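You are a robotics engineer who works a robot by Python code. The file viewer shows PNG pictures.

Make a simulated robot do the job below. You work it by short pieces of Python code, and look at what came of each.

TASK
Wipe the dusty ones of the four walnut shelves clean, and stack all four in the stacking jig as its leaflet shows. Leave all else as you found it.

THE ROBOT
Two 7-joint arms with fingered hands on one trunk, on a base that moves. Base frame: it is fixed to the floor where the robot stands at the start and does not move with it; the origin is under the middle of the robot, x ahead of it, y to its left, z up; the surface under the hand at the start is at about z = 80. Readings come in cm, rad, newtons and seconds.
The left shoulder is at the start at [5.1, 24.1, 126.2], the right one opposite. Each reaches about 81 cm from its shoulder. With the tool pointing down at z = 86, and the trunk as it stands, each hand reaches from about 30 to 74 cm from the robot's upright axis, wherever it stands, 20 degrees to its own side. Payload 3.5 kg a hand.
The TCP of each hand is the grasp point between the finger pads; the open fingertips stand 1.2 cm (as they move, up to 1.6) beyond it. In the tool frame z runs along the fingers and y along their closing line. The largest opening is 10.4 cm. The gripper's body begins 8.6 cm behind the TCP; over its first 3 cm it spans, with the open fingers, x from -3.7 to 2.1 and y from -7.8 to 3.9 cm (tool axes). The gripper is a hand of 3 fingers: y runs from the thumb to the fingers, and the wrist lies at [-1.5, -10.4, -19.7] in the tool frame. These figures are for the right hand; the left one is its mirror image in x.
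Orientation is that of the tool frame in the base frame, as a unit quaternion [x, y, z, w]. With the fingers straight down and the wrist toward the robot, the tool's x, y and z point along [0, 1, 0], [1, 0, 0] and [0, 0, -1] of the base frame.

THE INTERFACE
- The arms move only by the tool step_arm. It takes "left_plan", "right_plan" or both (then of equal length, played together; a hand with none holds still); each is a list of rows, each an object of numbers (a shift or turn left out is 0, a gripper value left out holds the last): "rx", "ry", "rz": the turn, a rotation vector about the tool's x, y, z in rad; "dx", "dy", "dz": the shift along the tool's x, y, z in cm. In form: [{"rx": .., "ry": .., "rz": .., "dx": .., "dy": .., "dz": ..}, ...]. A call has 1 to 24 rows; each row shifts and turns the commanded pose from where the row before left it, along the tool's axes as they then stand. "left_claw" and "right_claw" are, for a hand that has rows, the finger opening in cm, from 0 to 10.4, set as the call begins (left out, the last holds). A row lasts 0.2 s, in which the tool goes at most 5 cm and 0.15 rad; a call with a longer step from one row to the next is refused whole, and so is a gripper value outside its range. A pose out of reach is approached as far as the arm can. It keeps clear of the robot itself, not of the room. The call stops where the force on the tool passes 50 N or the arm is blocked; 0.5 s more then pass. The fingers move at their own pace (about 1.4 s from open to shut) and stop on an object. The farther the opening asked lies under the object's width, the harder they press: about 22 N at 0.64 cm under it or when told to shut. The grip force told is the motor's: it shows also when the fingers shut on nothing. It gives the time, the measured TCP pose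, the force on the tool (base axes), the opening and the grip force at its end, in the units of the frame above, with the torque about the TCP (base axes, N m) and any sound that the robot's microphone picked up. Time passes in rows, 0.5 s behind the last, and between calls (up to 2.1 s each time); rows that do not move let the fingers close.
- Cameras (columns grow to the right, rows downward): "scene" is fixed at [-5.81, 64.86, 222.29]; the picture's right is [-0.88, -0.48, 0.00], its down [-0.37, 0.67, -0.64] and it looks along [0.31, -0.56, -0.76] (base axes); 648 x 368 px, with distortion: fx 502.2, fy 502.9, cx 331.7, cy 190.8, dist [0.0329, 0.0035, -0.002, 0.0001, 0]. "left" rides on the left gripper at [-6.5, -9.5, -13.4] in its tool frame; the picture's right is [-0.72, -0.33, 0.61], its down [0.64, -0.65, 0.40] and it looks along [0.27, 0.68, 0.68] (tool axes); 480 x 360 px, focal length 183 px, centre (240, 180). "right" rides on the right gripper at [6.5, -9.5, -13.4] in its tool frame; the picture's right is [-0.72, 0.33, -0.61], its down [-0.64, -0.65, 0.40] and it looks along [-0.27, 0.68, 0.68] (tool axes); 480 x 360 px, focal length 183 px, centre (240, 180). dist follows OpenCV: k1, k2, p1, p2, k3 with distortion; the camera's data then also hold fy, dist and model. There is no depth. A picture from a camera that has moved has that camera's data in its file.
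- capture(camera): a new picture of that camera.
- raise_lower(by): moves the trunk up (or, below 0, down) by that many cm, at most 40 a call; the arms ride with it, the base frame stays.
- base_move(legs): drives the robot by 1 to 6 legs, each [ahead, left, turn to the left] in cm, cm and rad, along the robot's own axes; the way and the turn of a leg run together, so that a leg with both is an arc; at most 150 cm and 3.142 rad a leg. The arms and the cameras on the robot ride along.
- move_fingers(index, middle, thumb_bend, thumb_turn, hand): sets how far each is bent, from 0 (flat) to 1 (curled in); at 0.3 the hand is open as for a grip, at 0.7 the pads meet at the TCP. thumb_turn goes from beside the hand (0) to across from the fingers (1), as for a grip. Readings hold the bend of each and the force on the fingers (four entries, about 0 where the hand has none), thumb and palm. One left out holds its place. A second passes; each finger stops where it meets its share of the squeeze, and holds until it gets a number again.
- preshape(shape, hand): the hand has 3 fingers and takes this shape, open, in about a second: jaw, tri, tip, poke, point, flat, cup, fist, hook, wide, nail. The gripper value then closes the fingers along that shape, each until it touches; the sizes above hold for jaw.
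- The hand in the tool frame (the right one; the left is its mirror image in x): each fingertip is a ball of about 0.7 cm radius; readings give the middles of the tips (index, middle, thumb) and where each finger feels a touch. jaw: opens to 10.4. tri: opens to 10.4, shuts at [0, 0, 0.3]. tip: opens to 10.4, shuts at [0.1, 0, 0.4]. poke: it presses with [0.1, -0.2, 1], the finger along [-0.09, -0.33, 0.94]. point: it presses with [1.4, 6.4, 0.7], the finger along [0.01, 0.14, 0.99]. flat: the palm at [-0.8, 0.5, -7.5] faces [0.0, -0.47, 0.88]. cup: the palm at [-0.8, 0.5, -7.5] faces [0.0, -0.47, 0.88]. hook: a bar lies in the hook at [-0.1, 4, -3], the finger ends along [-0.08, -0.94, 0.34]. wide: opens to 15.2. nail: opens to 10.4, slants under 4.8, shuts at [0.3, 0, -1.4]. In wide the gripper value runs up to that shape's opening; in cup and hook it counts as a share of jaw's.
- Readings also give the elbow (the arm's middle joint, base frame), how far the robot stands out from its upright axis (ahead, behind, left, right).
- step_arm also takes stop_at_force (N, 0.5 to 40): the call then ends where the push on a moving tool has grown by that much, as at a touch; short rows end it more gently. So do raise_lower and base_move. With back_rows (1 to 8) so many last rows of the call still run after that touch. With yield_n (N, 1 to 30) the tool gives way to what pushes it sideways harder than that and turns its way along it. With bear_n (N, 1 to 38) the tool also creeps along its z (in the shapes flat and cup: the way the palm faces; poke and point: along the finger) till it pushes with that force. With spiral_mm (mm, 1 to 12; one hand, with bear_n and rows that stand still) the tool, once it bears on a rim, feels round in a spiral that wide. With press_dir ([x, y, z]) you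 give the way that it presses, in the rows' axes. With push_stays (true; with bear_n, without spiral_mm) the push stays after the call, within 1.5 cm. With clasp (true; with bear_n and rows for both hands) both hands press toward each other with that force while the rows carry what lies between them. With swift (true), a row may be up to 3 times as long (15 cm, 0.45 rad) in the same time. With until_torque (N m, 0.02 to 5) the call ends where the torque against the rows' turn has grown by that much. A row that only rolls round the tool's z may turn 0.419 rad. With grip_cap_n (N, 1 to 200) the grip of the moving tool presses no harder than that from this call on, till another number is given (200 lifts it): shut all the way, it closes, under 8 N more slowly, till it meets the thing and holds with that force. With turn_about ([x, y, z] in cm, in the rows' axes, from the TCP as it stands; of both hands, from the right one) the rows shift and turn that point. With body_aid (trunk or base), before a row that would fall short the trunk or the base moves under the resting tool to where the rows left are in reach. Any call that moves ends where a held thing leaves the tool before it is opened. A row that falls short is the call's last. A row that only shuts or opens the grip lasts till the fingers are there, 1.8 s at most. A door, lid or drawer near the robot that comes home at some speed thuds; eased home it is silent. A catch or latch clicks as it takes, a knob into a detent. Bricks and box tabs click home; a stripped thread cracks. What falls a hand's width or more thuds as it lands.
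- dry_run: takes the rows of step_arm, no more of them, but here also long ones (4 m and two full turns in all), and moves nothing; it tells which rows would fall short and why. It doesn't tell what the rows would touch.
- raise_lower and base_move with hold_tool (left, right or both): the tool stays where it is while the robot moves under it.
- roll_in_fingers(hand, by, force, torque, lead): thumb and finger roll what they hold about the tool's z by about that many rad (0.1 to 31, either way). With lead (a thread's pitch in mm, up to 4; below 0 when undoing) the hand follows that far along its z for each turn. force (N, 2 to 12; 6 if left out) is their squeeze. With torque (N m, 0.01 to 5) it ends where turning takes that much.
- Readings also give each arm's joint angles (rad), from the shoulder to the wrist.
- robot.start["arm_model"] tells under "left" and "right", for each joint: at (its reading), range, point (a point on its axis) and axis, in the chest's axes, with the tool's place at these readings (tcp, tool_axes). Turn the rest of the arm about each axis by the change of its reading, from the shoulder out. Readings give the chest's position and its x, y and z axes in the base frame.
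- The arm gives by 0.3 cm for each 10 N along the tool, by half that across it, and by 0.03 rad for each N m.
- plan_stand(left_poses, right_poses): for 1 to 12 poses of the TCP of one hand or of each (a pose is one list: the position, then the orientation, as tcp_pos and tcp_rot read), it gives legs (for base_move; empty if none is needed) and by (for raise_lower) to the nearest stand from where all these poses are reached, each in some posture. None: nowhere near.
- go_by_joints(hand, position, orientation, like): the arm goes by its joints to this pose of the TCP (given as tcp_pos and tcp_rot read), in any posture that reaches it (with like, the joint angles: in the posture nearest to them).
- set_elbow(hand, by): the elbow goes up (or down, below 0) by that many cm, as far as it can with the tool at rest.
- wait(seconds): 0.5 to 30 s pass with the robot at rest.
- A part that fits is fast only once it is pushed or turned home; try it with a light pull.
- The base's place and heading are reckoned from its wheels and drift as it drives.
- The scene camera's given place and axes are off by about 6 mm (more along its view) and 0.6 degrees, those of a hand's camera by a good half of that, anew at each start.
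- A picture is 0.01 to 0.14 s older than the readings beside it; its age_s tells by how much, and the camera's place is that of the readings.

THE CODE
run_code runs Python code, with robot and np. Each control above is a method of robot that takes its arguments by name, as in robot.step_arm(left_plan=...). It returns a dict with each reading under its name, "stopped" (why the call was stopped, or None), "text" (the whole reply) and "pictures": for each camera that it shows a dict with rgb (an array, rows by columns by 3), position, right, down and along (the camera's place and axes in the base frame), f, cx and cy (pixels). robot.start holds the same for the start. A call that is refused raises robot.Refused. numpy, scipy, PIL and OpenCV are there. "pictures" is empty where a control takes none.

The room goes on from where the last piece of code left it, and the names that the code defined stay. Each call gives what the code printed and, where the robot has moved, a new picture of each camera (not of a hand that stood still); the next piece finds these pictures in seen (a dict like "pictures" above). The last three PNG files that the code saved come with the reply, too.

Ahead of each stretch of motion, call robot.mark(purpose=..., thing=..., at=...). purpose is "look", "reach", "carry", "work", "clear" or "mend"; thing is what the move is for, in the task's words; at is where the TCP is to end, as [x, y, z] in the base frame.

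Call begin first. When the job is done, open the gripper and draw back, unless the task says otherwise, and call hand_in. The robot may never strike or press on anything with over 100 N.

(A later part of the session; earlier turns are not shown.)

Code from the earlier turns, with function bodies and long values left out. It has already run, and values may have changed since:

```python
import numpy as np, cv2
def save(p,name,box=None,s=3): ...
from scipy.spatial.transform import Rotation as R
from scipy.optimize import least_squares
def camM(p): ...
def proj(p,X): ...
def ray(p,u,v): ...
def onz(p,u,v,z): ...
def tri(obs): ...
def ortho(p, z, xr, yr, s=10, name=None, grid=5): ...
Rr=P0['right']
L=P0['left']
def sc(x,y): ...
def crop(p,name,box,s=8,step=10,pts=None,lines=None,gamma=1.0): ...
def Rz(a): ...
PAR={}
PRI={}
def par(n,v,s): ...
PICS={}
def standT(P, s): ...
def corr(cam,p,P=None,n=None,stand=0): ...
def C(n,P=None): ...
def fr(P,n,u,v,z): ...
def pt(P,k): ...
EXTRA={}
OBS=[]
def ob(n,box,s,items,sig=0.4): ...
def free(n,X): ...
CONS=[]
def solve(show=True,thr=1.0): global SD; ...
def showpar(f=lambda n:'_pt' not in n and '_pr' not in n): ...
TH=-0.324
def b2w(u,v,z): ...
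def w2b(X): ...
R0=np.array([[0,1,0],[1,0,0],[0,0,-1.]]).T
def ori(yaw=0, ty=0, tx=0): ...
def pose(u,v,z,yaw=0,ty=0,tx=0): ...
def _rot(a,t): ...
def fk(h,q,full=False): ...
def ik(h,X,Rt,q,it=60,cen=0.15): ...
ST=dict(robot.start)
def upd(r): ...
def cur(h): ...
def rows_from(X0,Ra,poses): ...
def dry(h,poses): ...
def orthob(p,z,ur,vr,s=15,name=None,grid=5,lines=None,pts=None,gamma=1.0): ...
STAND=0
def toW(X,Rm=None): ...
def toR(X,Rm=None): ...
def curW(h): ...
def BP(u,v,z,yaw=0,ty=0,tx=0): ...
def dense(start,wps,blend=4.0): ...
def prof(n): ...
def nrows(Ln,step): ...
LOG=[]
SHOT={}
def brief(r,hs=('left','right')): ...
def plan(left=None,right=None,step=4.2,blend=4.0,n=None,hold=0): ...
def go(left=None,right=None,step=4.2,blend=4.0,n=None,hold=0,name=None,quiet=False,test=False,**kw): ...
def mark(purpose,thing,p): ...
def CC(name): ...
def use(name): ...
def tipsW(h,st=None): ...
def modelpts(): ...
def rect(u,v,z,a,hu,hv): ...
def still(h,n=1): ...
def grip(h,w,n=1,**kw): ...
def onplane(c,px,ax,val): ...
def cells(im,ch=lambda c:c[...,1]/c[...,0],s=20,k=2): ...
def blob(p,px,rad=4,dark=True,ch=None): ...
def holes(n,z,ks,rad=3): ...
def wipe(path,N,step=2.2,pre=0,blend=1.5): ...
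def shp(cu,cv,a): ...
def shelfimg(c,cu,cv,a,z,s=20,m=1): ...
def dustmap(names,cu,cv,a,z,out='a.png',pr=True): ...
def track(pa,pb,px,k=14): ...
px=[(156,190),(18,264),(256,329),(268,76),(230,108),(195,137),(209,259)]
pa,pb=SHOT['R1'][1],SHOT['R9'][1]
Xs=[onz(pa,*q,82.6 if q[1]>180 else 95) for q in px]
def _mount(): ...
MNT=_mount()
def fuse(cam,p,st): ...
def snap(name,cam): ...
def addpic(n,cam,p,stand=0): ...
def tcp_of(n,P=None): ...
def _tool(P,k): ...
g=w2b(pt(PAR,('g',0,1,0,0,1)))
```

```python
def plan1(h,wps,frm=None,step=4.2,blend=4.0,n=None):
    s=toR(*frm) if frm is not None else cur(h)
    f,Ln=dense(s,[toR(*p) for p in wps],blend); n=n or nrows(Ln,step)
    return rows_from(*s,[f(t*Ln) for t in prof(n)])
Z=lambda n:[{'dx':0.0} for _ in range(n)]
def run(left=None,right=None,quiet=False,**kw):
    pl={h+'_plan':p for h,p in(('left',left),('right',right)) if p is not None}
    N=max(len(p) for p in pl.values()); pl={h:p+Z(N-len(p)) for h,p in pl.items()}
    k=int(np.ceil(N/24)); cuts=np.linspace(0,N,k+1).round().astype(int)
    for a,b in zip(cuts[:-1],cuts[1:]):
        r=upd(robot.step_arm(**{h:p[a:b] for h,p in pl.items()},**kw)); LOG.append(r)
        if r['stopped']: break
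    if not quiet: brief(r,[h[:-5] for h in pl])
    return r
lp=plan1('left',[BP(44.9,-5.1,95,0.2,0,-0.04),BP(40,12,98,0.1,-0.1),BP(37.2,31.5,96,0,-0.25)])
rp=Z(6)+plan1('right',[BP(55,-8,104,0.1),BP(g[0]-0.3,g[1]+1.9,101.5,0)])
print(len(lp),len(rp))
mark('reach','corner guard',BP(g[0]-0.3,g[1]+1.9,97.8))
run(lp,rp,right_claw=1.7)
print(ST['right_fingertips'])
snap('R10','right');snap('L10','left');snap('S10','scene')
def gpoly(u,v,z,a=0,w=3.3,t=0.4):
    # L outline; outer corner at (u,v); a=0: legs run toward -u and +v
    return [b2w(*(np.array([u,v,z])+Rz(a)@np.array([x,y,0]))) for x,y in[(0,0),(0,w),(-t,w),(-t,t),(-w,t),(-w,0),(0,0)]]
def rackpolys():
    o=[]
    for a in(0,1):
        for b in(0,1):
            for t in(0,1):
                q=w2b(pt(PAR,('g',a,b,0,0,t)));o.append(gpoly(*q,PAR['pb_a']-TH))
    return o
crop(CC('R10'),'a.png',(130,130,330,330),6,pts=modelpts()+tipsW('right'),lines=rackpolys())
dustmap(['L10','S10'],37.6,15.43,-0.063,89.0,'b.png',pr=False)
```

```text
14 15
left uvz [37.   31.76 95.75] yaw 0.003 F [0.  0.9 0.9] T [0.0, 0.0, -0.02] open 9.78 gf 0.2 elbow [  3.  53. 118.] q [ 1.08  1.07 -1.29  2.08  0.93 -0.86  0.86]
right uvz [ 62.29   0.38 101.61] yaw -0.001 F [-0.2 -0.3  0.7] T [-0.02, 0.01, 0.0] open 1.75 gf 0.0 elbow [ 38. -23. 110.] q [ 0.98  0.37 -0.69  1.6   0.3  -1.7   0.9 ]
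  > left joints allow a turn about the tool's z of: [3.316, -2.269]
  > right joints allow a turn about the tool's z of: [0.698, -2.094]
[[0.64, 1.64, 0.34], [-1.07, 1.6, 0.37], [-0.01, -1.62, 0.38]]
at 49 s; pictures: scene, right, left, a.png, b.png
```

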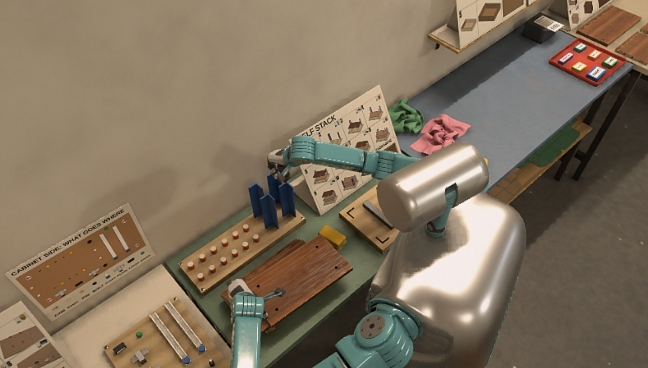

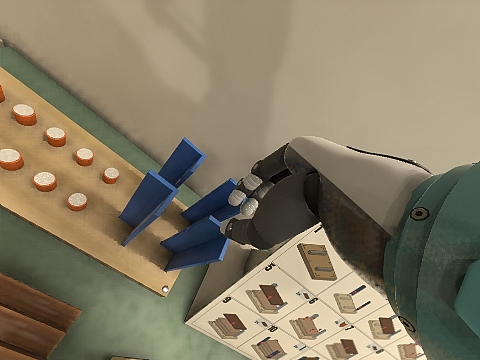

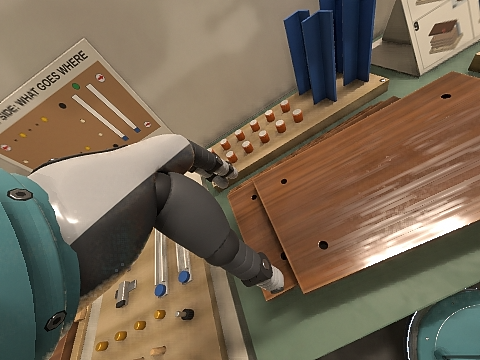

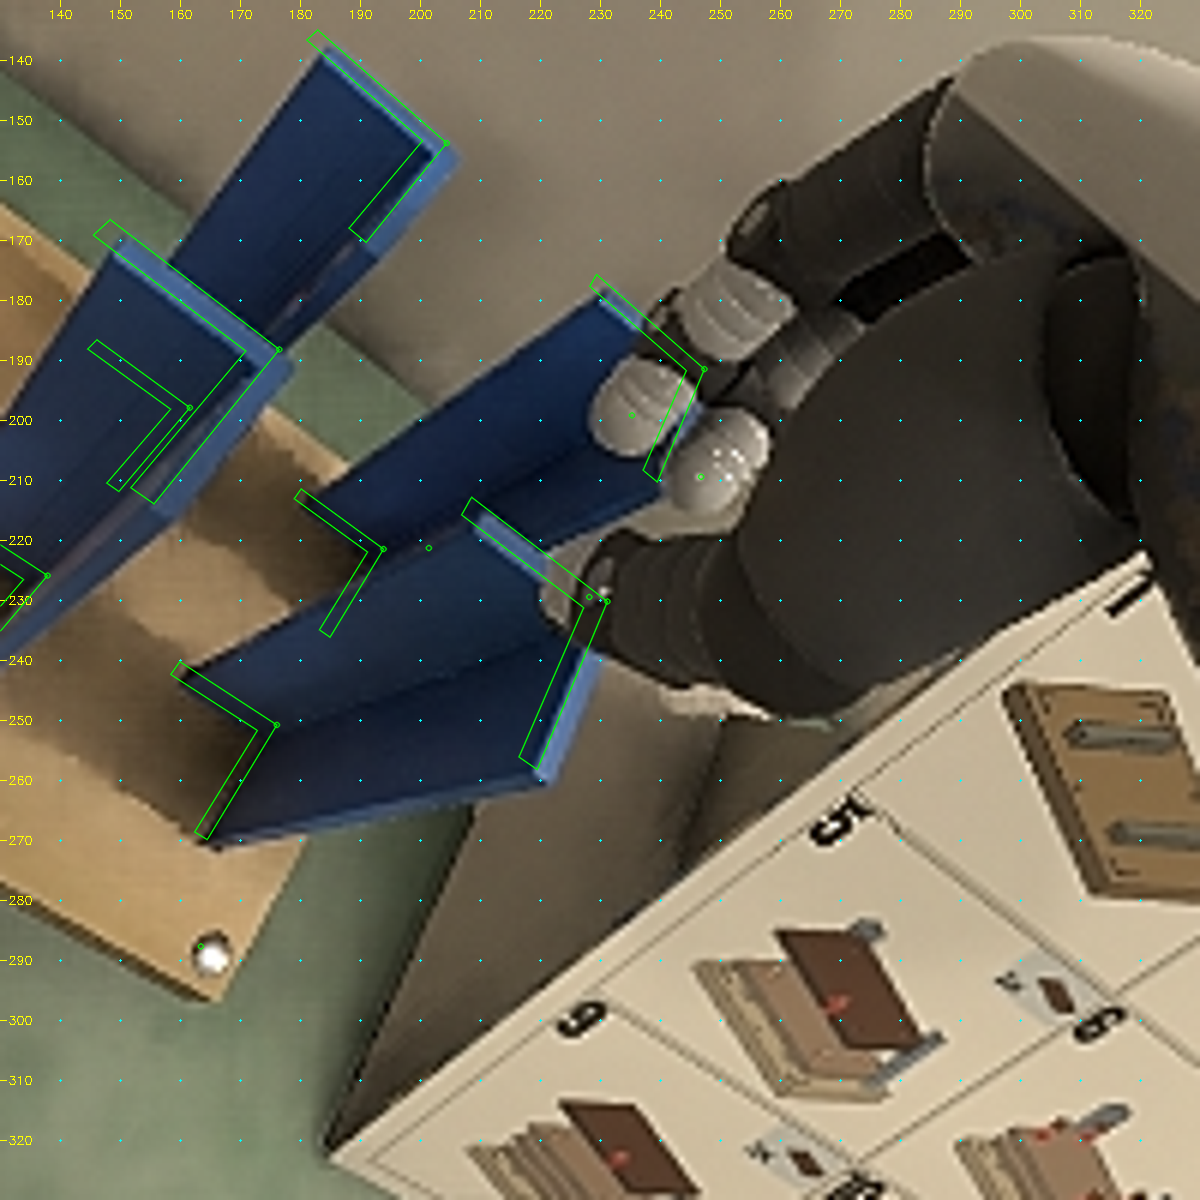

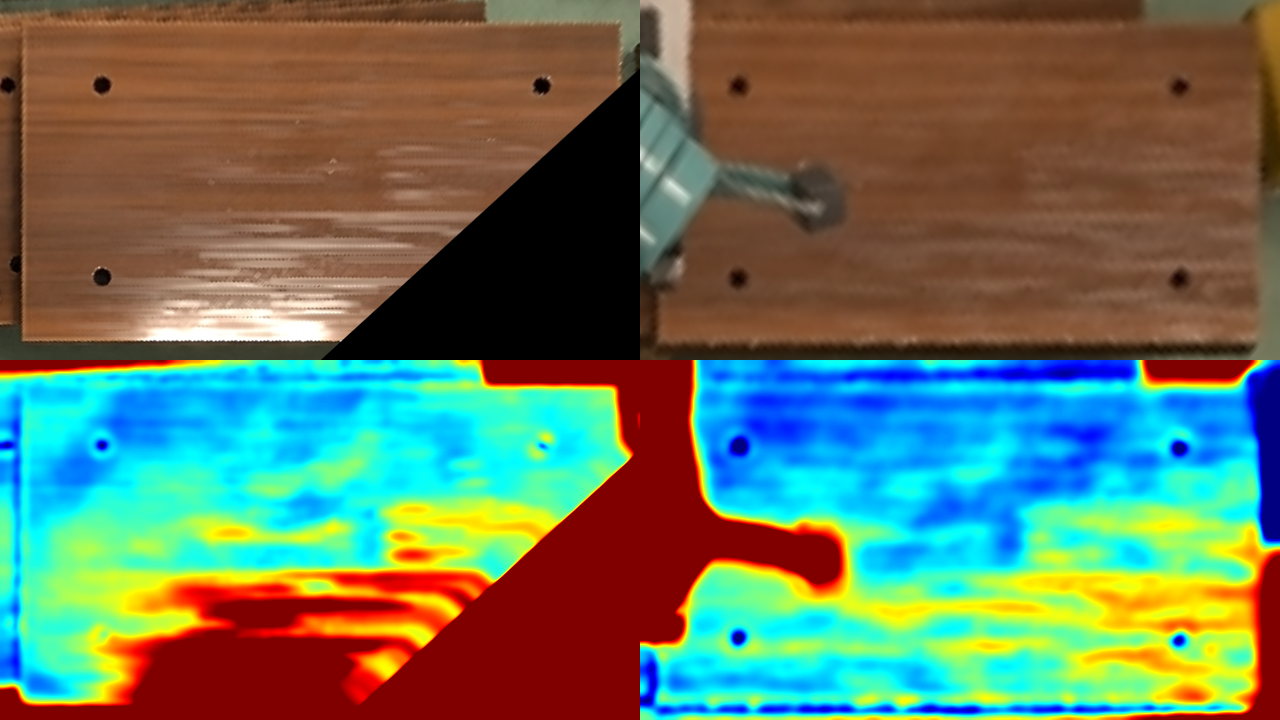

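```python
def white_top(c,X,rad=0.85):
    # centre of a spacer's white top near the projection of X
    im=np.asarray(c['rgb']).astype(float); q=proj(c,X)[0]
    ring=proj(c,[X+rad*np.array([np.cos(t),np.sin(t),0]) for t in np.linspace(0,6.28,24)]); area=cv2.contourArea(np.float32(ring))
    k=int(np.abs(ring-q).max()+7); x0,y0=int(q[0])-k,int(q[1])-k
    if x0<0 or y0<0 or x0+2*k>=im.shape[1] or y0+2*k>=im.shape[0]: return None
    w=cv2.resize(im[y0:y0+2*k,x0:x0+2*k],None,fx=6,fy=6,interpolation=cv2.INTER_CUBIC); g=w[...,2]
    cc=((q-[x0,y0])*6).astype(int); loc=g[max(cc[1]-24,0):cc[1]+24,max(cc[0]-24,0):cc[0]+24]
    hi=np.percentile(loc,88); lo=np.percentile(g,40); m=(g>(hi+lo)/2).astype(np.uint8)
    n,lab,stt,cen=cv2.connectedComponentsWithStats(m)
    best=None
    for i in range(1,n):
        a=stt[i,4]/36; d=np.linalg.norm((cen[i]+0.5)/6+[x0,y0]-q)
        if 0.72<a/area<1.35 and d<6 and (best is None or d<best[0]): best=(d,(cen[i]+0.5)/6+[x0,y0],a/area)
    return best and best[1:]
GONE=set()
def add_sp(n,sig=0.3):
    c=CC(n);o=[]
    for a in(0,1):
        for b in range(6):
            if (a,b) in GONE: continue
            w=white_top(c,pt(PAR,('sp',a,b)))
            if w: OBS.append((n,('sp',a,b),w[0],sig));o.append((a,b,round(w[1],2)))
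    print(n,o)
use('R10');use('L10');add_sp('R10');add_sp('L10')
ob('R10',(130,130),6,[(('g',1,0,0,0,1),(460,155)),(('g',1,0,0,1,1),(332,45)),(('g',1,0,1,0,1),(378,255)),(('g',0,0,0,0,1),(295,367)),(('g',0,0,0,1,1),(127,235)),(('g',0,0,1,0,1),(172,518)),(('g',0,1,0,1,1),(488,508)),(('g',0,1,1,0,1),(548,787)),(('g',1,1,0,1,1),(610,288)),(('scr',-1,-1),(212,955))],0.5)
ob('R10',(130,130),6,[(('tool','R10',(0.6,1.6,0.37)),(632,412)),(('tool','R10',(-1.1,1.6,0.4)),(705,475))],0.7)
solve();showpar()
X,Rm=tcp_of('R10');print('tcp',w2b(X),R.from_matrix(ori(0).T@Rm).as_rotvec())
g=w2b(pt(PAR,('g',0,1,0,0,1)));print(g)
crop(CC('R10'),'a.png',(130,130,330,330),6,pts=modelpts(),lines=rackpolys())
save(SHOT['R10'][1],'b.png',(180,210,430,360),5.5)
```

```text
R10 [(0, 4, np.float64(1.07)), (0, 5, np.float64(1.07)), (1, 2, np.float64(1.07)), (1, 3, np.float64(1.06)), (1, 4, np.float64(1.07)), (1, 5, np.float64(1.06))]
L10 [(0, 1, np.float64(1.13)), (0, 2, np.float64(1.12)), (0, 3, np.float64(1.05)), (0, 4, np.float64(1.12)), (0, 5, np.float64(1.14)), (1, 0, np.float64(0.78)), (1, 1, np.float64(1.14)), (1, 2, np.float64(1.17)), (1, 3, np.float64(1.14)), (1, 4, np.float64(1.15)), (1, 5, np.float64(1.16))]
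rms 0.2708153143504933
   R10 ('tool', 'R10', (0.6, 1.6, 0.37)) [0.1 1. ]
scene_t0=-0.060±0.502; scene_r0=0.009±0.003; scene_t1=-0.032±0.490; scene_r1=0.002±0.003; scene_t2=0.705±0.450; scene_r2=-0.001±0.003; left_t0=0.091±0.063; left_r0=0.002±0.003; left_t1=-0.055±0.073; left_r1=0.002±0.002; left_t2=0.184±0.095; left_r2=0.001±0.002; right_t0=-0.151±0.059; right_r0=0.002±0.003; right_t1=0.027±0.064; right_r1=-0.002±0.003; right_t2=-0.386±0.100; right_r2=-0.006±0.002; pb_x=65.523±0.125; pb_y=-3.651±0.095; pb_a=-0.327±0.003; jig_x=27.607±0.104; jig_y=-42.049±0.151; jig_a=-0.329±0.004; pile_x=42.240±0.103; pile_y=6.923±0.094; pile_a=-0.329±0.003; pb_z=82.417±0.128; sp_h=2.227±0.080; sp_du=5.583±0.031; sp_dv=4.283±0.015; sp_u=-0.058±0.062; sp_v=18.369±0.071; scr_u=6.227±0.049; scr_v=20.225±0.068; g_u=-0.860±0.068; g_v=-11.474±0.068; g_du=6.163±0.042; g_dv=7.472±0.032; g_h=16.070±0.069; g_w=3.287±0.022; jig_z=82.648±0.191; sl_u=8.717±0.058; sl_v=15.697±0.108; jg_u=10.474±0.070; jg_v=17.495±0.113; sh_u=8.013±0.063; sh_v=15.034±0.059; sh_t=1.586±0.024; ho_u=4.860±0.053; ho_v=11.036±0.047; pile_z=89.094±0.111; stag=1.802±0.017
tcp [ 62.33991513   0.5042321  101.54417124] [-0.00204923 -0.0043724   0.00058129]
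[62.35455022 -1.54355314 98.48773649]
at 49 s; pictures: a.png, b.png
```

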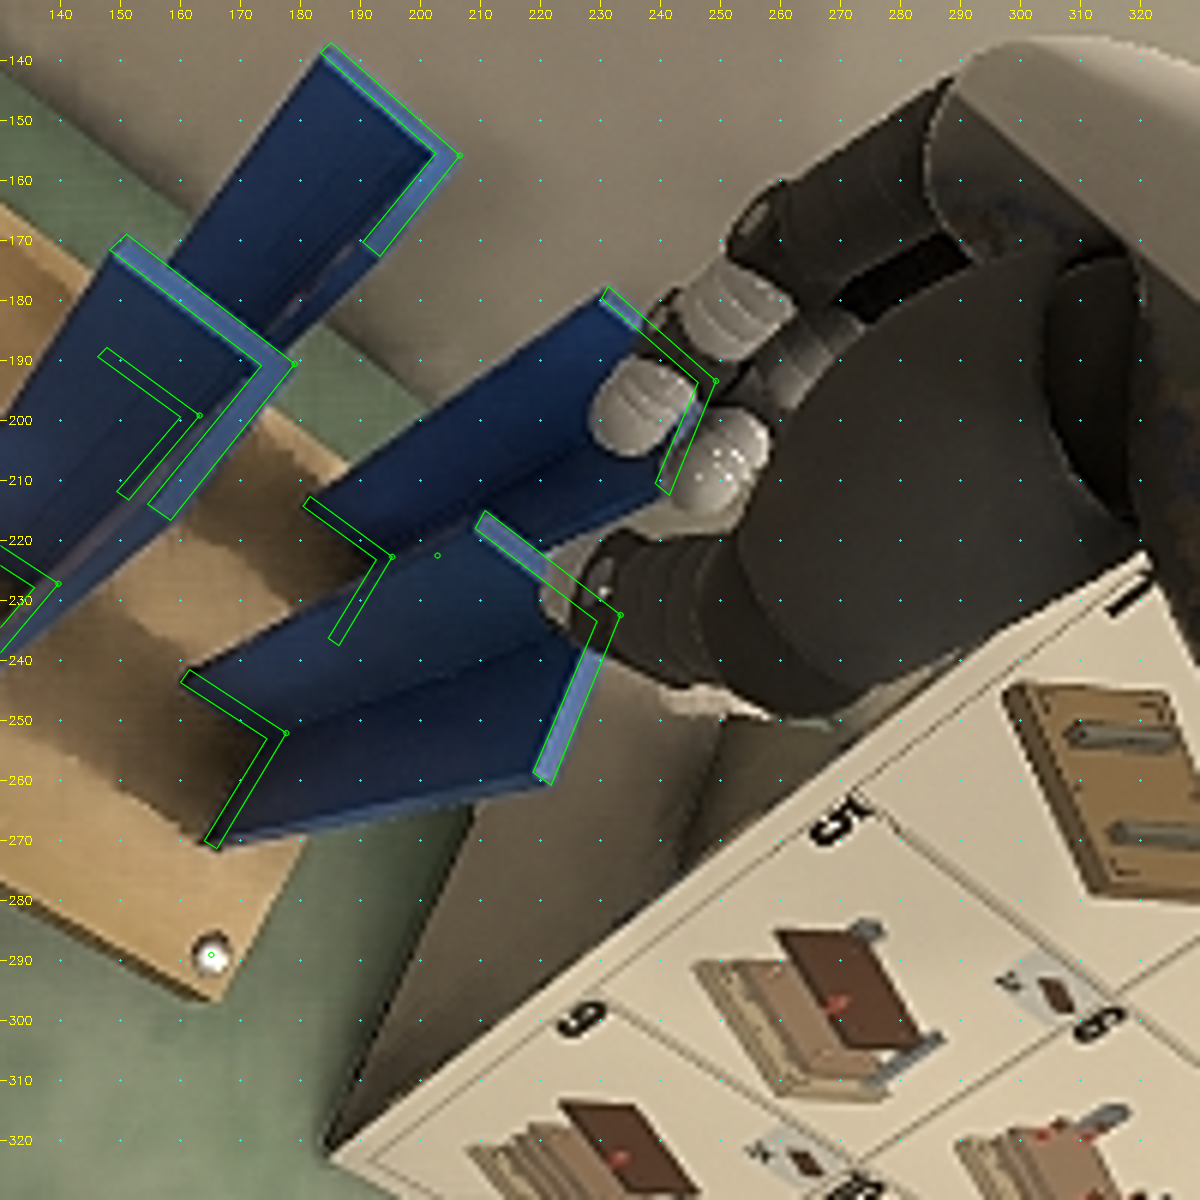

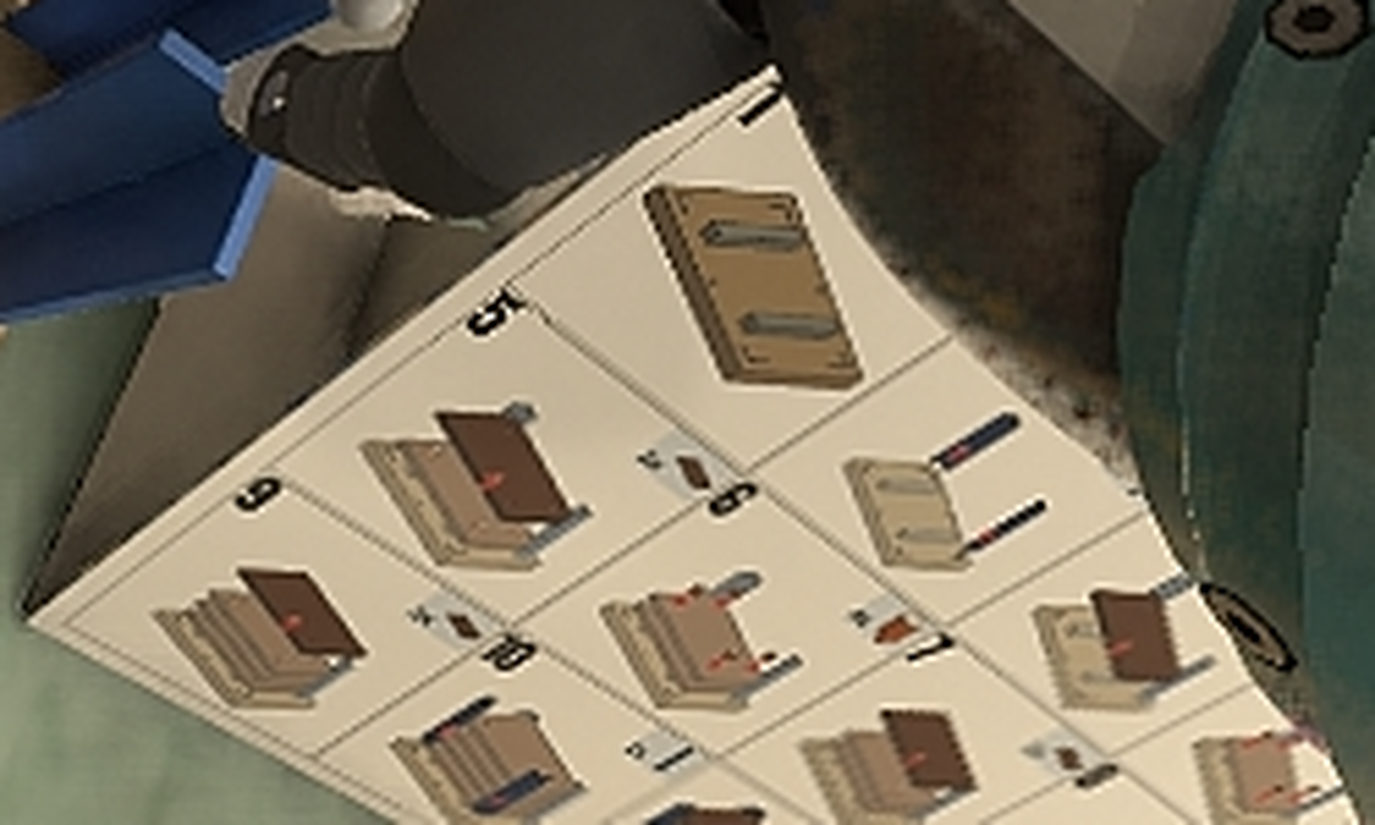

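```python
run(right=plan1('right',[BP(g[0]-0.19,g[1]+1.95,97.8,PAR['pb_a']-TH)],frm=tcp_of('R10'),step=1.5),stop_at_force=4)
grip('right',0,2)
snap('R11','right')
crop(CC('R11'),'a.png',(130,130,330,330),6,pts=modelpts()+tipsW('right'),lines=rackpolys())
```

```text
right uvz [62.05  0.43 97.54] yaw -0.001 F [-0.3 -0.2 -0.7] T [0.02, -0.03, 0.03] open 1.75 gf 0.1 elbow [ 37. -23. 108.] q [ 0.9   0.38 -0.7   1.58  0.26 -1.62  0.92]
  > right joints allow a turn about the tool's z of: [1.396, -1.92]
right uvz [62.07  0.41 97.57] yaw -0.004 F [ 0.3  0.5 -0.4] T [-0.01, -0.04, 0.02] open 0.04 gf 21.4 elbow [ 37. -23. 108.] q [ 0.9   0.38 -0.7   1.58  0.26 -1.62  0.92]
  > right joints allow a turn about the tool's z of: [1.396, -1.92]
  tips [[0.71, 0.47, 0.45], [-1.08, 0.49, 0.44], [0.04, -0.91, 0.19]] ff [10.4, 8.1, 0.0, 0.1, 18.4, 0.0]
at 55 s; pictures: scene, right, a.png
```

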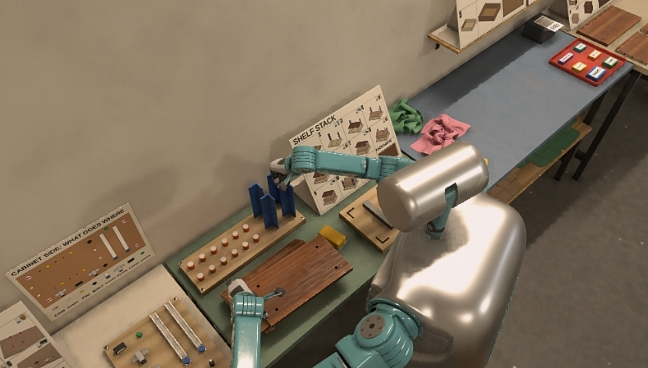

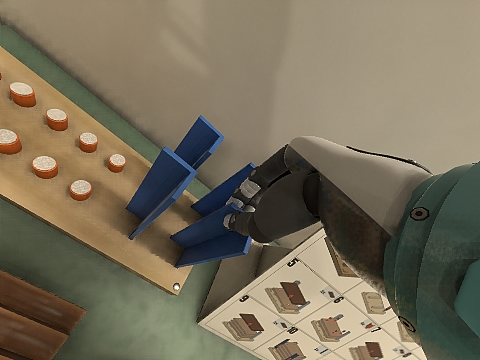

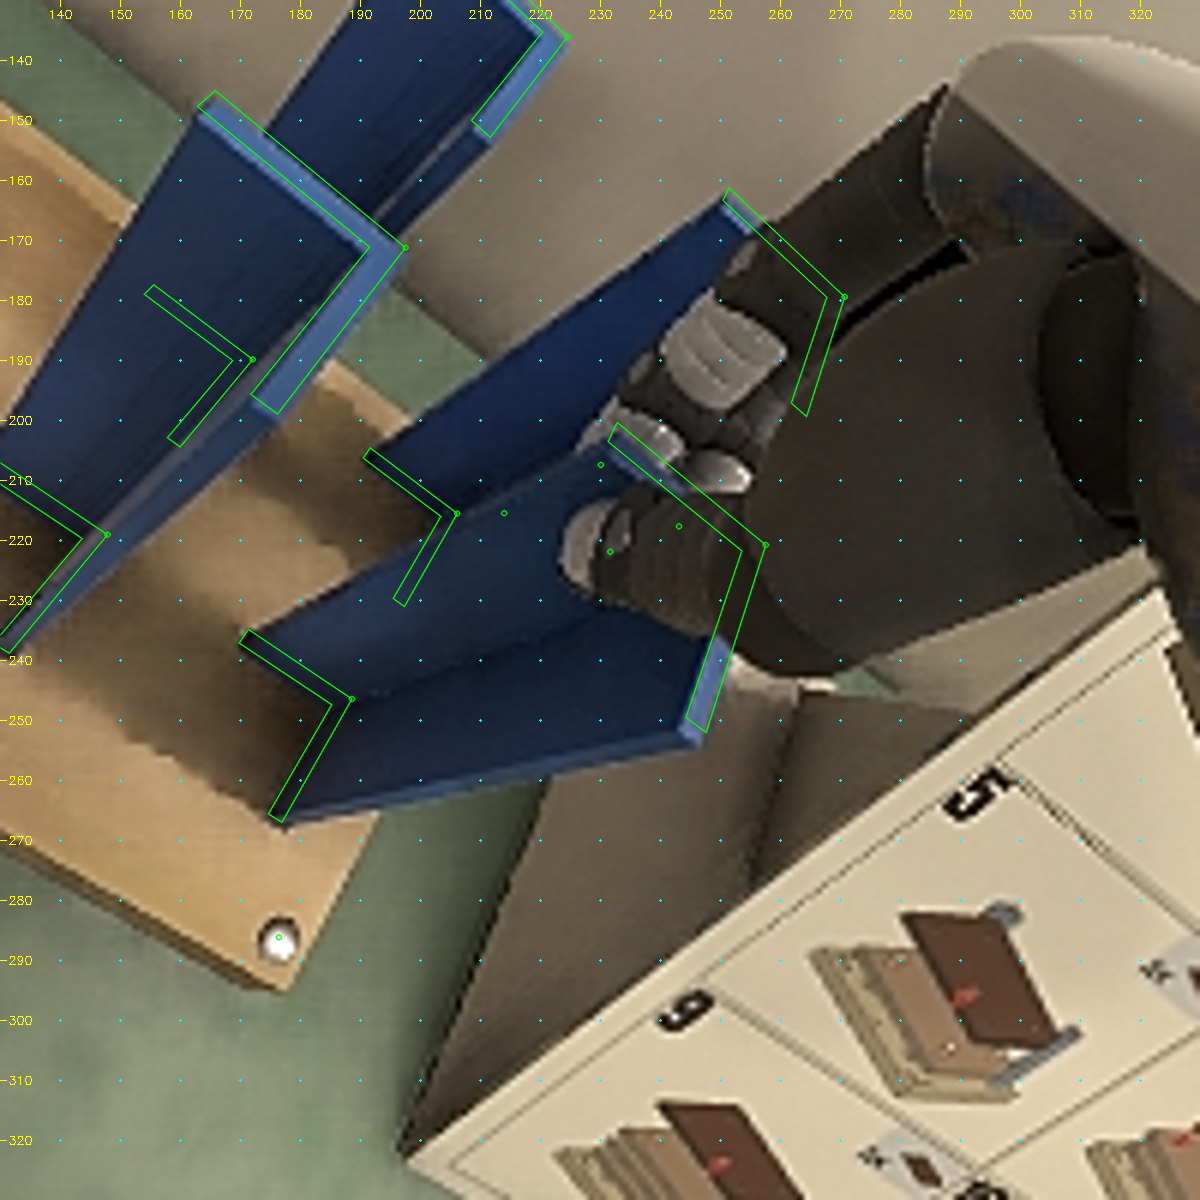

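```python
JS=w2b(pt(PAR,('slot',1,-1)));print(JS)
mark('carry','corner guard',BP(JS[0]-0.2,JS[1]+1.95,98))
run(right=[{'dz':-0.5,'dy':0.1},{'dz':-0.8,'dy':0.05},{'dz':-1.2},{'dz':-1.5},{'dz':-1.0}],stop_at_force=12)
print(ST['right_fingertips'],ST['right_finger forces'])
snap('R12','right');snap('L12','left');snap('S12','scene')
crop(CC('R12'),'a.png',(130,160,290,300),8,gamma=0.7)
crop(CC('L12'),'b.png',(280,0,400,120),8,gamma=0.8)
```

```text
[ 48.19843234 -46.81117168  82.64792698]
right uvz [ 62.3    0.57 102.95] yaw -0.003 F [0.1 1.3 0.6] T [-0.05, -0.06, -0.01] open 0.07 gf 22.1 elbow [ 38. -22. 110.] q [ 1.    0.37 -0.69  1.61  0.32 -1.73  0.9 ]
  > right joints allow a turn about the tool's z of: [1.571, -2.094]
[[0.64, 0.52, 0.24], [-0.97, 0.51, 0.29], [0.04, -0.91, 0.19]] [12.1, 8.4, 0.1, 0.0, 20.5, 0.1]
at 60 s; pictures: scene, right, a.png, b.png
```

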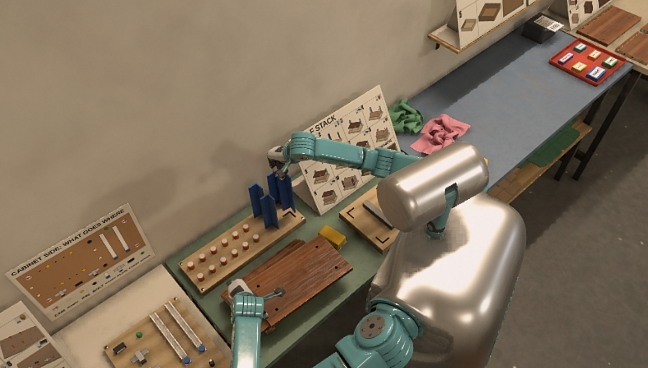

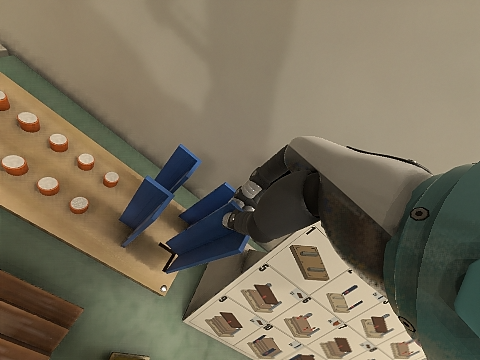

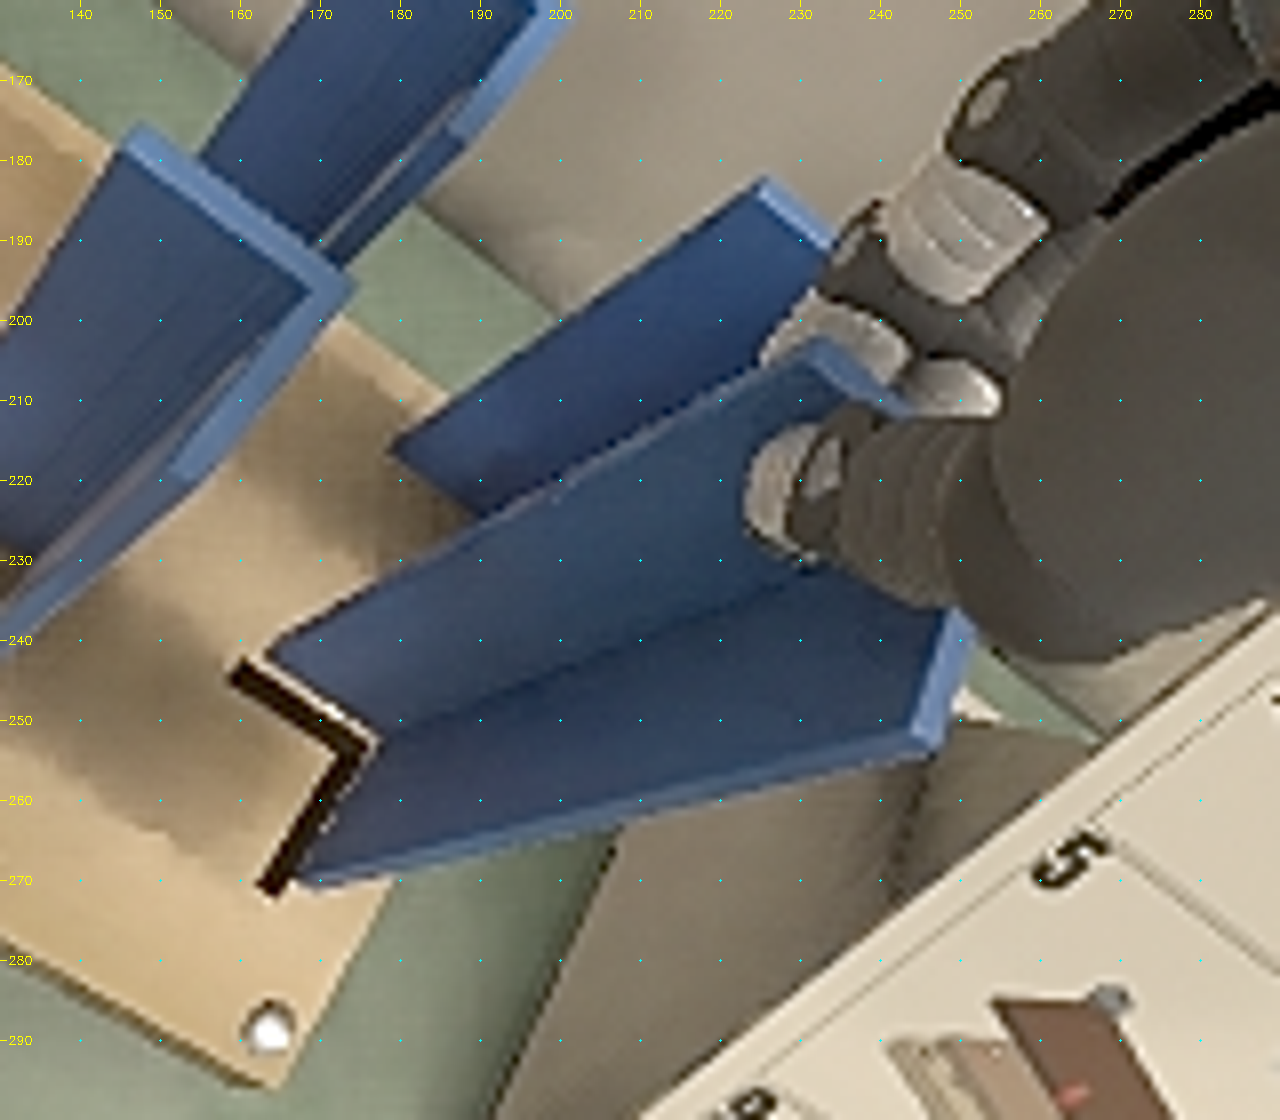

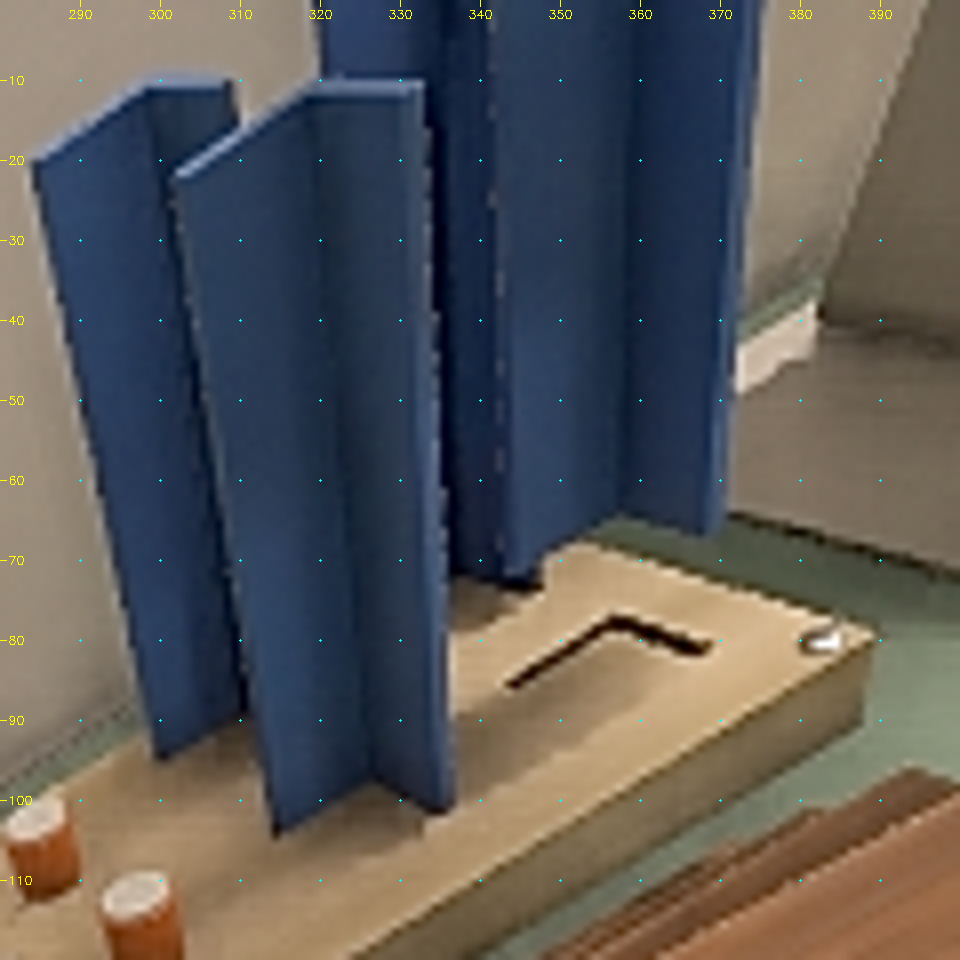

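```python
from scipy.ndimage import map_coordinates
import re
LOBS=[]  # (pic, keyA, keyB, pixels Nx2, sigma)
def find_edge(c,A,Bq,chan,sign=0,rng=2.5,sp=2.0,trim=1.5,mind=12,ok=None):
    # edge points near the projected segment A-B; sign: +1 if chan rises to the right of A->B (picture), -1 falls
    im=np.asarray(c['rgb']).astype(float); g=chan(im); a,b=proj(c,[A,Bq]); Ln=np.linalg.norm(b-a)
    if Ln<2*trim+1 or Ln>3000 or min((np.array([A,Bq])-c['position'])@c['along'])<2: return np.zeros((0,2))
    t=(b-a)/Ln; nn=np.array([-t[1],t[0]]); out=[]; ss=np.arange(-rng-1.5,rng+1.51,0.125)
    for s in np.linspace(trim,Ln-trim,max(2,int((Ln-2*trim)/sp)+1)):
        q=a+t*s
        if not(6<q[0]<im.shape[1]-6 and 6<q[1]<im.shape[0]-6): continue
        pr=np.mean([map_coordinates(g,[(q+t*o)[1]+ss*nn[1]-0.5,(q+t*o)[0]+ss*nn[0]-0.5],order=1) for o in(-0.8,0,0.8)],0)
        d=pr[12:]-pr[:-12]; sm=ss[6:-6]; d=np.abs(d) if sign==0 else d*sign
        d2=np.where(np.abs(sm)<=rng,d,-1); i=d2.argmax()
        if d[i]<mind or abs(sm[i])>=rng-0.1: continue
        j0=i;j1=i
        while j0>0 and d[j0-1]>0.6*d[i]: j0-=1
        while j1<len(d)-1 and d[j1+1]>0.6*d[i]: j1+=1
        w=d[j0:j1+1]-0.6*d[i]; e=(w*sm[j0:j1+1]).sum()/w.sum(); p=q+nn*e
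        if ok is not None:
            col=lambda o:np.array([map_coordinates(im[...,k],[[p[1]+o*nn[1]-0.5],[p[0]+o*nn[0]-0.5]],order=1)[0] for k in range(3)])
            if not ok(col(-2),col(2)): continue
        out.append(p)
    return np.array(out).reshape(-1,2)
GRAY=lambda im:im.mean(2)
RED=lambda im:im[...,0]
def solve(free=None,pics=None,show=True,thr=1.0):
    names=[n for n in PAR if free is None or re.match(free,n)]
    if free is None: names=[n for n in names if PRI[n][1]>2e-4]
    x0=np.array([PAR[n] for n in names]); mu=np.array([PRI[n][0] for n in names]); sg=np.array([PRI[n][1] for n in names])
    grp={};lg={}
    for o in OBS:
        if pics is None or o[0] in pics: grp.setdefault(o[0],[]).append(o)
    for o in LOBS:
        if (pics is None or o[0] in pics) and len(o[3]): lg.setdefault(o[0],[]).append(o)
    def res(x,parts=False):
        P=dict(PAR);P.update(zip(names,x)); out=[(x-mu)/sg]; cache={}; lab=[]
        def G(k):
            if k not in cache: cache[k]=pt(P,k)
            return cache[k]
        for n in sorted(set(grp)|set(lg)):
            c=C(n,P)
            if n in grp:
                os=grp[n]; e=proj(c,[G(o[1]) for o in os])-np.array([o[2] for o in os]); out.append((e/np.array([o[3] for o in os])[:,None]).ravel())
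                if parts: lab+=[(n,o[1],x) for o,x in zip(os,e)]
            if n in lg:
                os=lg[n]; q=proj(c,[G(k) for o in os for k in o[1:3]])
                for i,o in enumerate(os):
                    a,b=q[2*i],q[2*i+1];t=(b-a)/np.linalg.norm(b-a);e=(o[3]-a)@np.array([-t[1],t[0]])
                    out.append(e/(o[4]*np.sqrt(max(1,len(e)/3))))
                    if parts: lab.append((n,o[1:3],np.array([np.median(e),e.std()])))
        for f in CONS: out.append(np.atleast_1d(f(P)))
        return lab if parts else np.concatenate(out)
    r=least_squares(res,x0,x_scale=np.minimum(sg,1),loss='soft_l1',f_scale=1.5,max_nfev=12)
    PAR.update(zip(names,r.x)); SD.update(zip(names,np.sqrt(np.diag(np.linalg.inv(r.jac.T@r.jac)))))
    if show:
        e=res(r.x,True); print('rms',np.sqrt(np.mean([x[2]@x[2] for x in e])/2).round(3),len(e))
        for x in e:
            if np.abs(x[2]).max()>thr: print('  ',x[0],x[1],x[2].round(1))
par('g_t',0.38,0.05);par('g_L',17.8,0.6)
def gl(P,i,e):
    w,t=P['g_w'],P['g_t'];x,y=[(0,0),(0,w),(-t,w),(-t,t),(-w,t),(-w,0)][i];return np.array([x,y,-e*P['g_L']])
# held guard: origin = top outer corner, axes as in the rack; pose in the tool frame
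HG={}
def held(name,Rnom,tnom,st=0.15,sr=0.05):
    HG[name]=Rnom
    for i in range(3): par(f'{name}_t{i}',tnom[i],st);par(f'{name}_r{i}',0,sr)
def hpose(P,name): return np.array([P[f'{name}_t{i}'] for i in range(3)]),R.from_rotvec([P[f'{name}_r{i}'] for i in range(3)]).as_matrix()@HG[name]
def _hg(P,k):
    X,Rm=tcp_of(k[2],P);t,Q=hpose(P,k[1]);return X+Rm@(t+Q@gl(P,k[3],k[4]))
EXTRA['hg']=_hg
def gwire(name,n):
    K=lambda i,e:pt(PAR,('hg',name,n,i,e))
    return [[K(i%6,e) for i in range(7)] for e in(0,1)]+[[K(i,0),K(i,1)] for i in(1,2,3,4,5)]
use('R12');use('L12');add_sp('R12');add_sp('L12')
held('G1',R0.T,[-1.95,-0.02,-0.8])
K=lambda i,e:('hg','G1','R12',i,e)
ob('R12',(130,160),8,[(K(2,0),(803,352)),(K(1,0),(818,336)),(K(4,0),(910,733)),(K(5,0),(938,750)),(K(2,1),(266,657)),(K(3,1),(382,741)),(K(4,1),(296,882)),(K(5,1),(313,892)),(('scr',-1,-1),(268,1027)),(('g',0,0,0,0,1),(356,288)),(('g',1,1,0,1,1),(767,176)),(('g',0,0,0,1,1),(140,126))],0.5)
ob('L12',(280,0),8,[(K(2,1),(521,574)),(K(3,1),(625,518)),(K(4,1),(708,536)),(K(5,1),(722,535)),(('scr',-1,-1),(824,640)),(('g',0,0,0,1,0),(272,832)),(('g',0,0,1,0,0),(455,808)),(('g',0,0,1,0,1),(423,82)),(('g',0,0,0,1,1),(174,172))],0.5)
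solve('G1|R12|L12|g_t|g_L',['R12','L12']);showpar(lambda n:re.match('G1|g_',n))
crop(CC('R12'),'a.png',(130,160,290,300),8,gamma=0.7,lines=gwire('G1','R12'))
crop(CC('L12'),'b.png',(280,0,400,120),8,gamma=0.8,lines=gwire('G1','R12'))
```

```text
R12 [(0, 4, np.float64(1.09)), (0, 5, np.float64(1.07)), (1, 2, np.float64(1.08)), (1, 3, np.float64(1.07)), (1, 4, np.float64(1.08)), (1, 5, np.float64(1.07))]
L12 [(0, 1, np.float64(1.12)), (0, 2, np.float64(1.12)), (0, 3, np.float64(1.08)), (0, 4, np.float64(1.12)), (0, 5, np.float64(1.11)), (1, 0, np.float64(0.76)), (1, 1, np.float64(1.17)), (1, 2, np.float64(1.17)), (1, 3, np.float64(1.15)), (1, 4, np.float64(1.17)), (1, 5, np.float64(1.26))]
rms 0.262 38
g_u=-0.860±0.068; g_v=-11.474±0.068; g_du=6.163±0.042; g_dv=7.472±0.032; g_h=16.070±0.069; g_w=3.287±0.022; g_t=0.369±0.028; g_L=18.144±0.147; G1_t0=-1.929±0.058; G1_r0=0.018±0.004; G1_t1=0.091±0.060; G1_r1=0.001±0.004; G1_t2=-0.882±0.104; G1_r2=0.017±0.011
at 60 s; pictures: a.png, b.png
```

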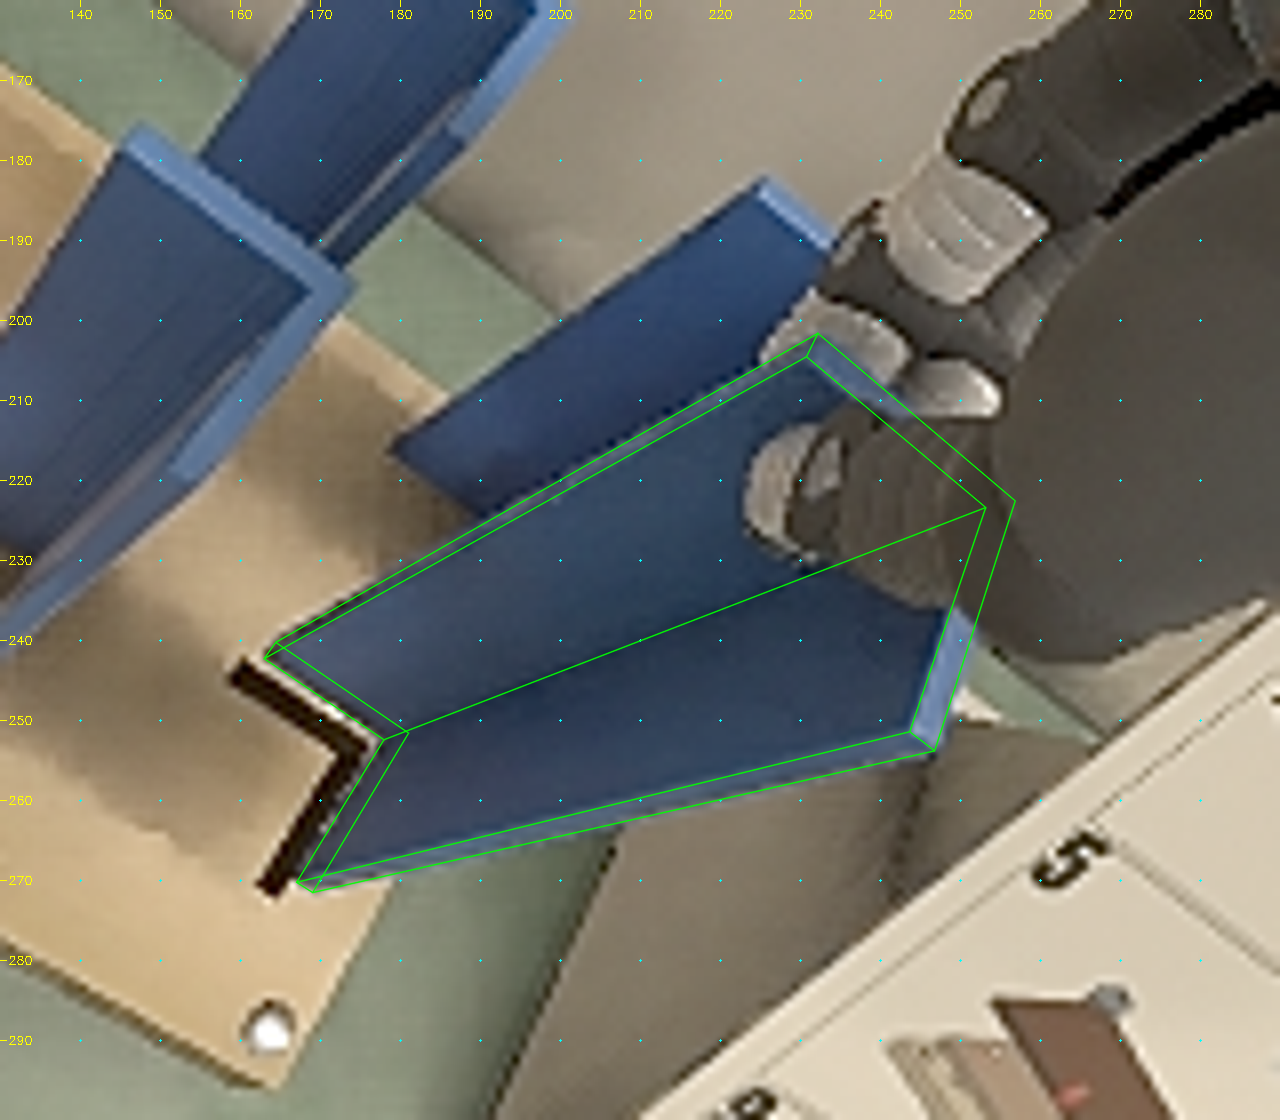

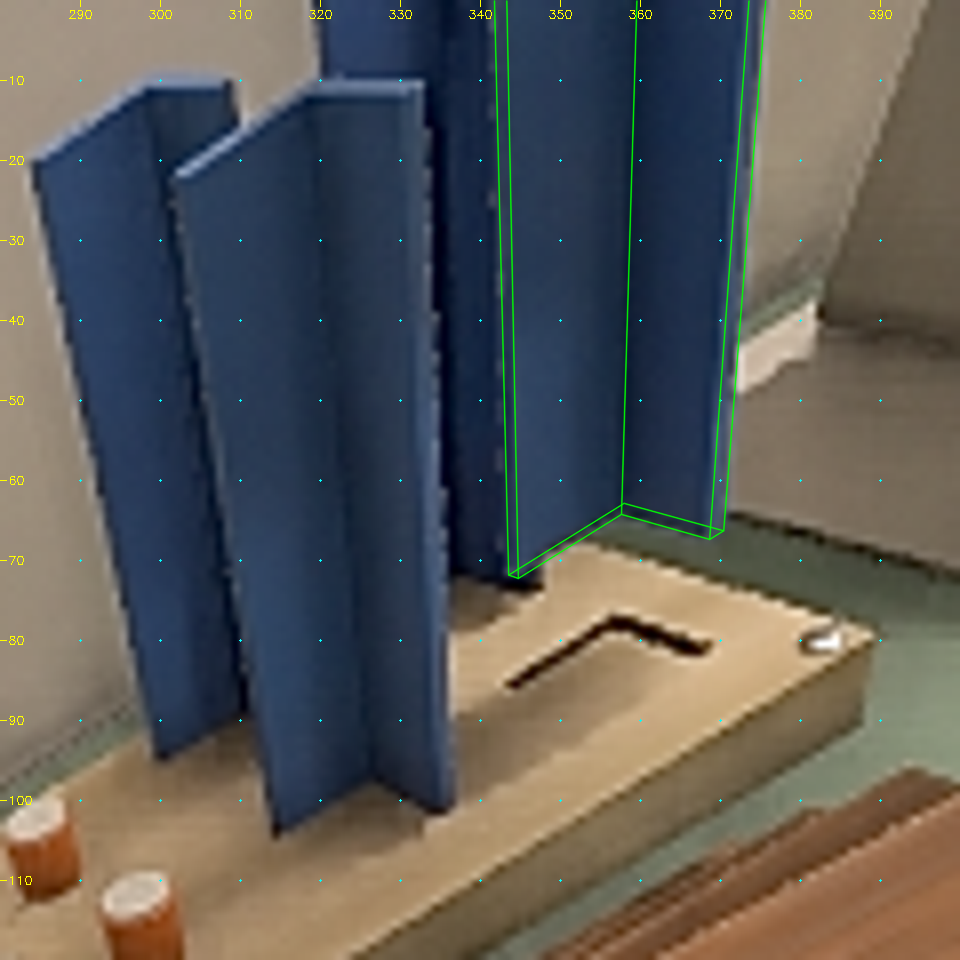

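```python
par('sl_w',0.5,0.1);par('sl_l',3.42,0.15)
SLA={(1,-1):0,(1,1):np.pi/2,(-1,1):np.pi,(-1,-1):-np.pi/2}
def _sl(P,k):
    a,b,i=k[1:4];w,t=P['sl_l'],P['sl_w'];x,y=[(0,0),(0,w),(-t,w),(-t,t),(-w,t),(-w,0)][i%6];d=Rz(SLA[(a,b)])@np.array([x,y,0])
    return fr(P,'jig',a*P['sl_u']+d[0],b*P['sl_v']+d[1],P['jig_z'])
EXTRA['sl']=_sl
def guard_target(name,a,b,hz,off=(0,0),yaw=0):
    # TCP pose that holds the guard upright, centred over the slot, its foot hz above the jig's top
    Q=Rz(PAR['jig_a']+SLA[(a,b)]); m=(PAR['sl_w']-PAR['g_t'])/2
    top=pt(PAR,('sl',a,b,0))+Q@np.array([-m+off[0],m+off[1],hz+PAR['g_L']]); Q=Rz(yaw)@Q
    t,Qh=hpose(PAR,name); Rm=Q@Qh.T; return top-Rm@t,Rm
T=guard_target('G1',1,-1,0.7);print(w2b(T[0]))
wp=[BP(55,-2,104),BP(50,-13,104),(T[0]+[0,0,3.2],T[1]),T]
go(right=wp,test=True)
run(right=plan1('right',wp,frm=tcp_of('R12'),blend=3.5))
snap('R13','right')
def slotpolys(): return [[pt(PAR,('sl',a,b,i)) for i in range(7)] for a in(-1,1) for b in(-1,1)]
def jigpoly(): return [[pt(PAR,('jc',a,b)) for a,b in[(1,1),(1,-1),(-1,-1),(-1,1),(1,1)]]]
crop(CC('R13'),'a.png',(130,160,290,300),8,gamma=0.7,lines=gwire('G1','R13')+slotpolys()+jigpoly())
```

```text
[ 48.03357945 -44.8183694  100.60574658]
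15 rows
every row is in reach
right fingertips at the last pose, as now bent (base frame): [[31.9, -57.4, 100.0], [31.3, -59.1, 100.0], [30.4, -57.6, 100.2]]
right uvz [ 47.55 -44.89 100.4 ] yaw 0.009 F [-0.5  0.7 -0.8] T [0.01, -0.01, 0.03] open 0.07 gf 22.2 elbow [ 11. -46. 109.] q [-0.49  0.8   0.99  2.02  1.02 -1.36  0.07]
  > right joints allow a turn about the tool's z of: [1.222, -1.745]
at 66 s; pictures: scene, right, a.png
```

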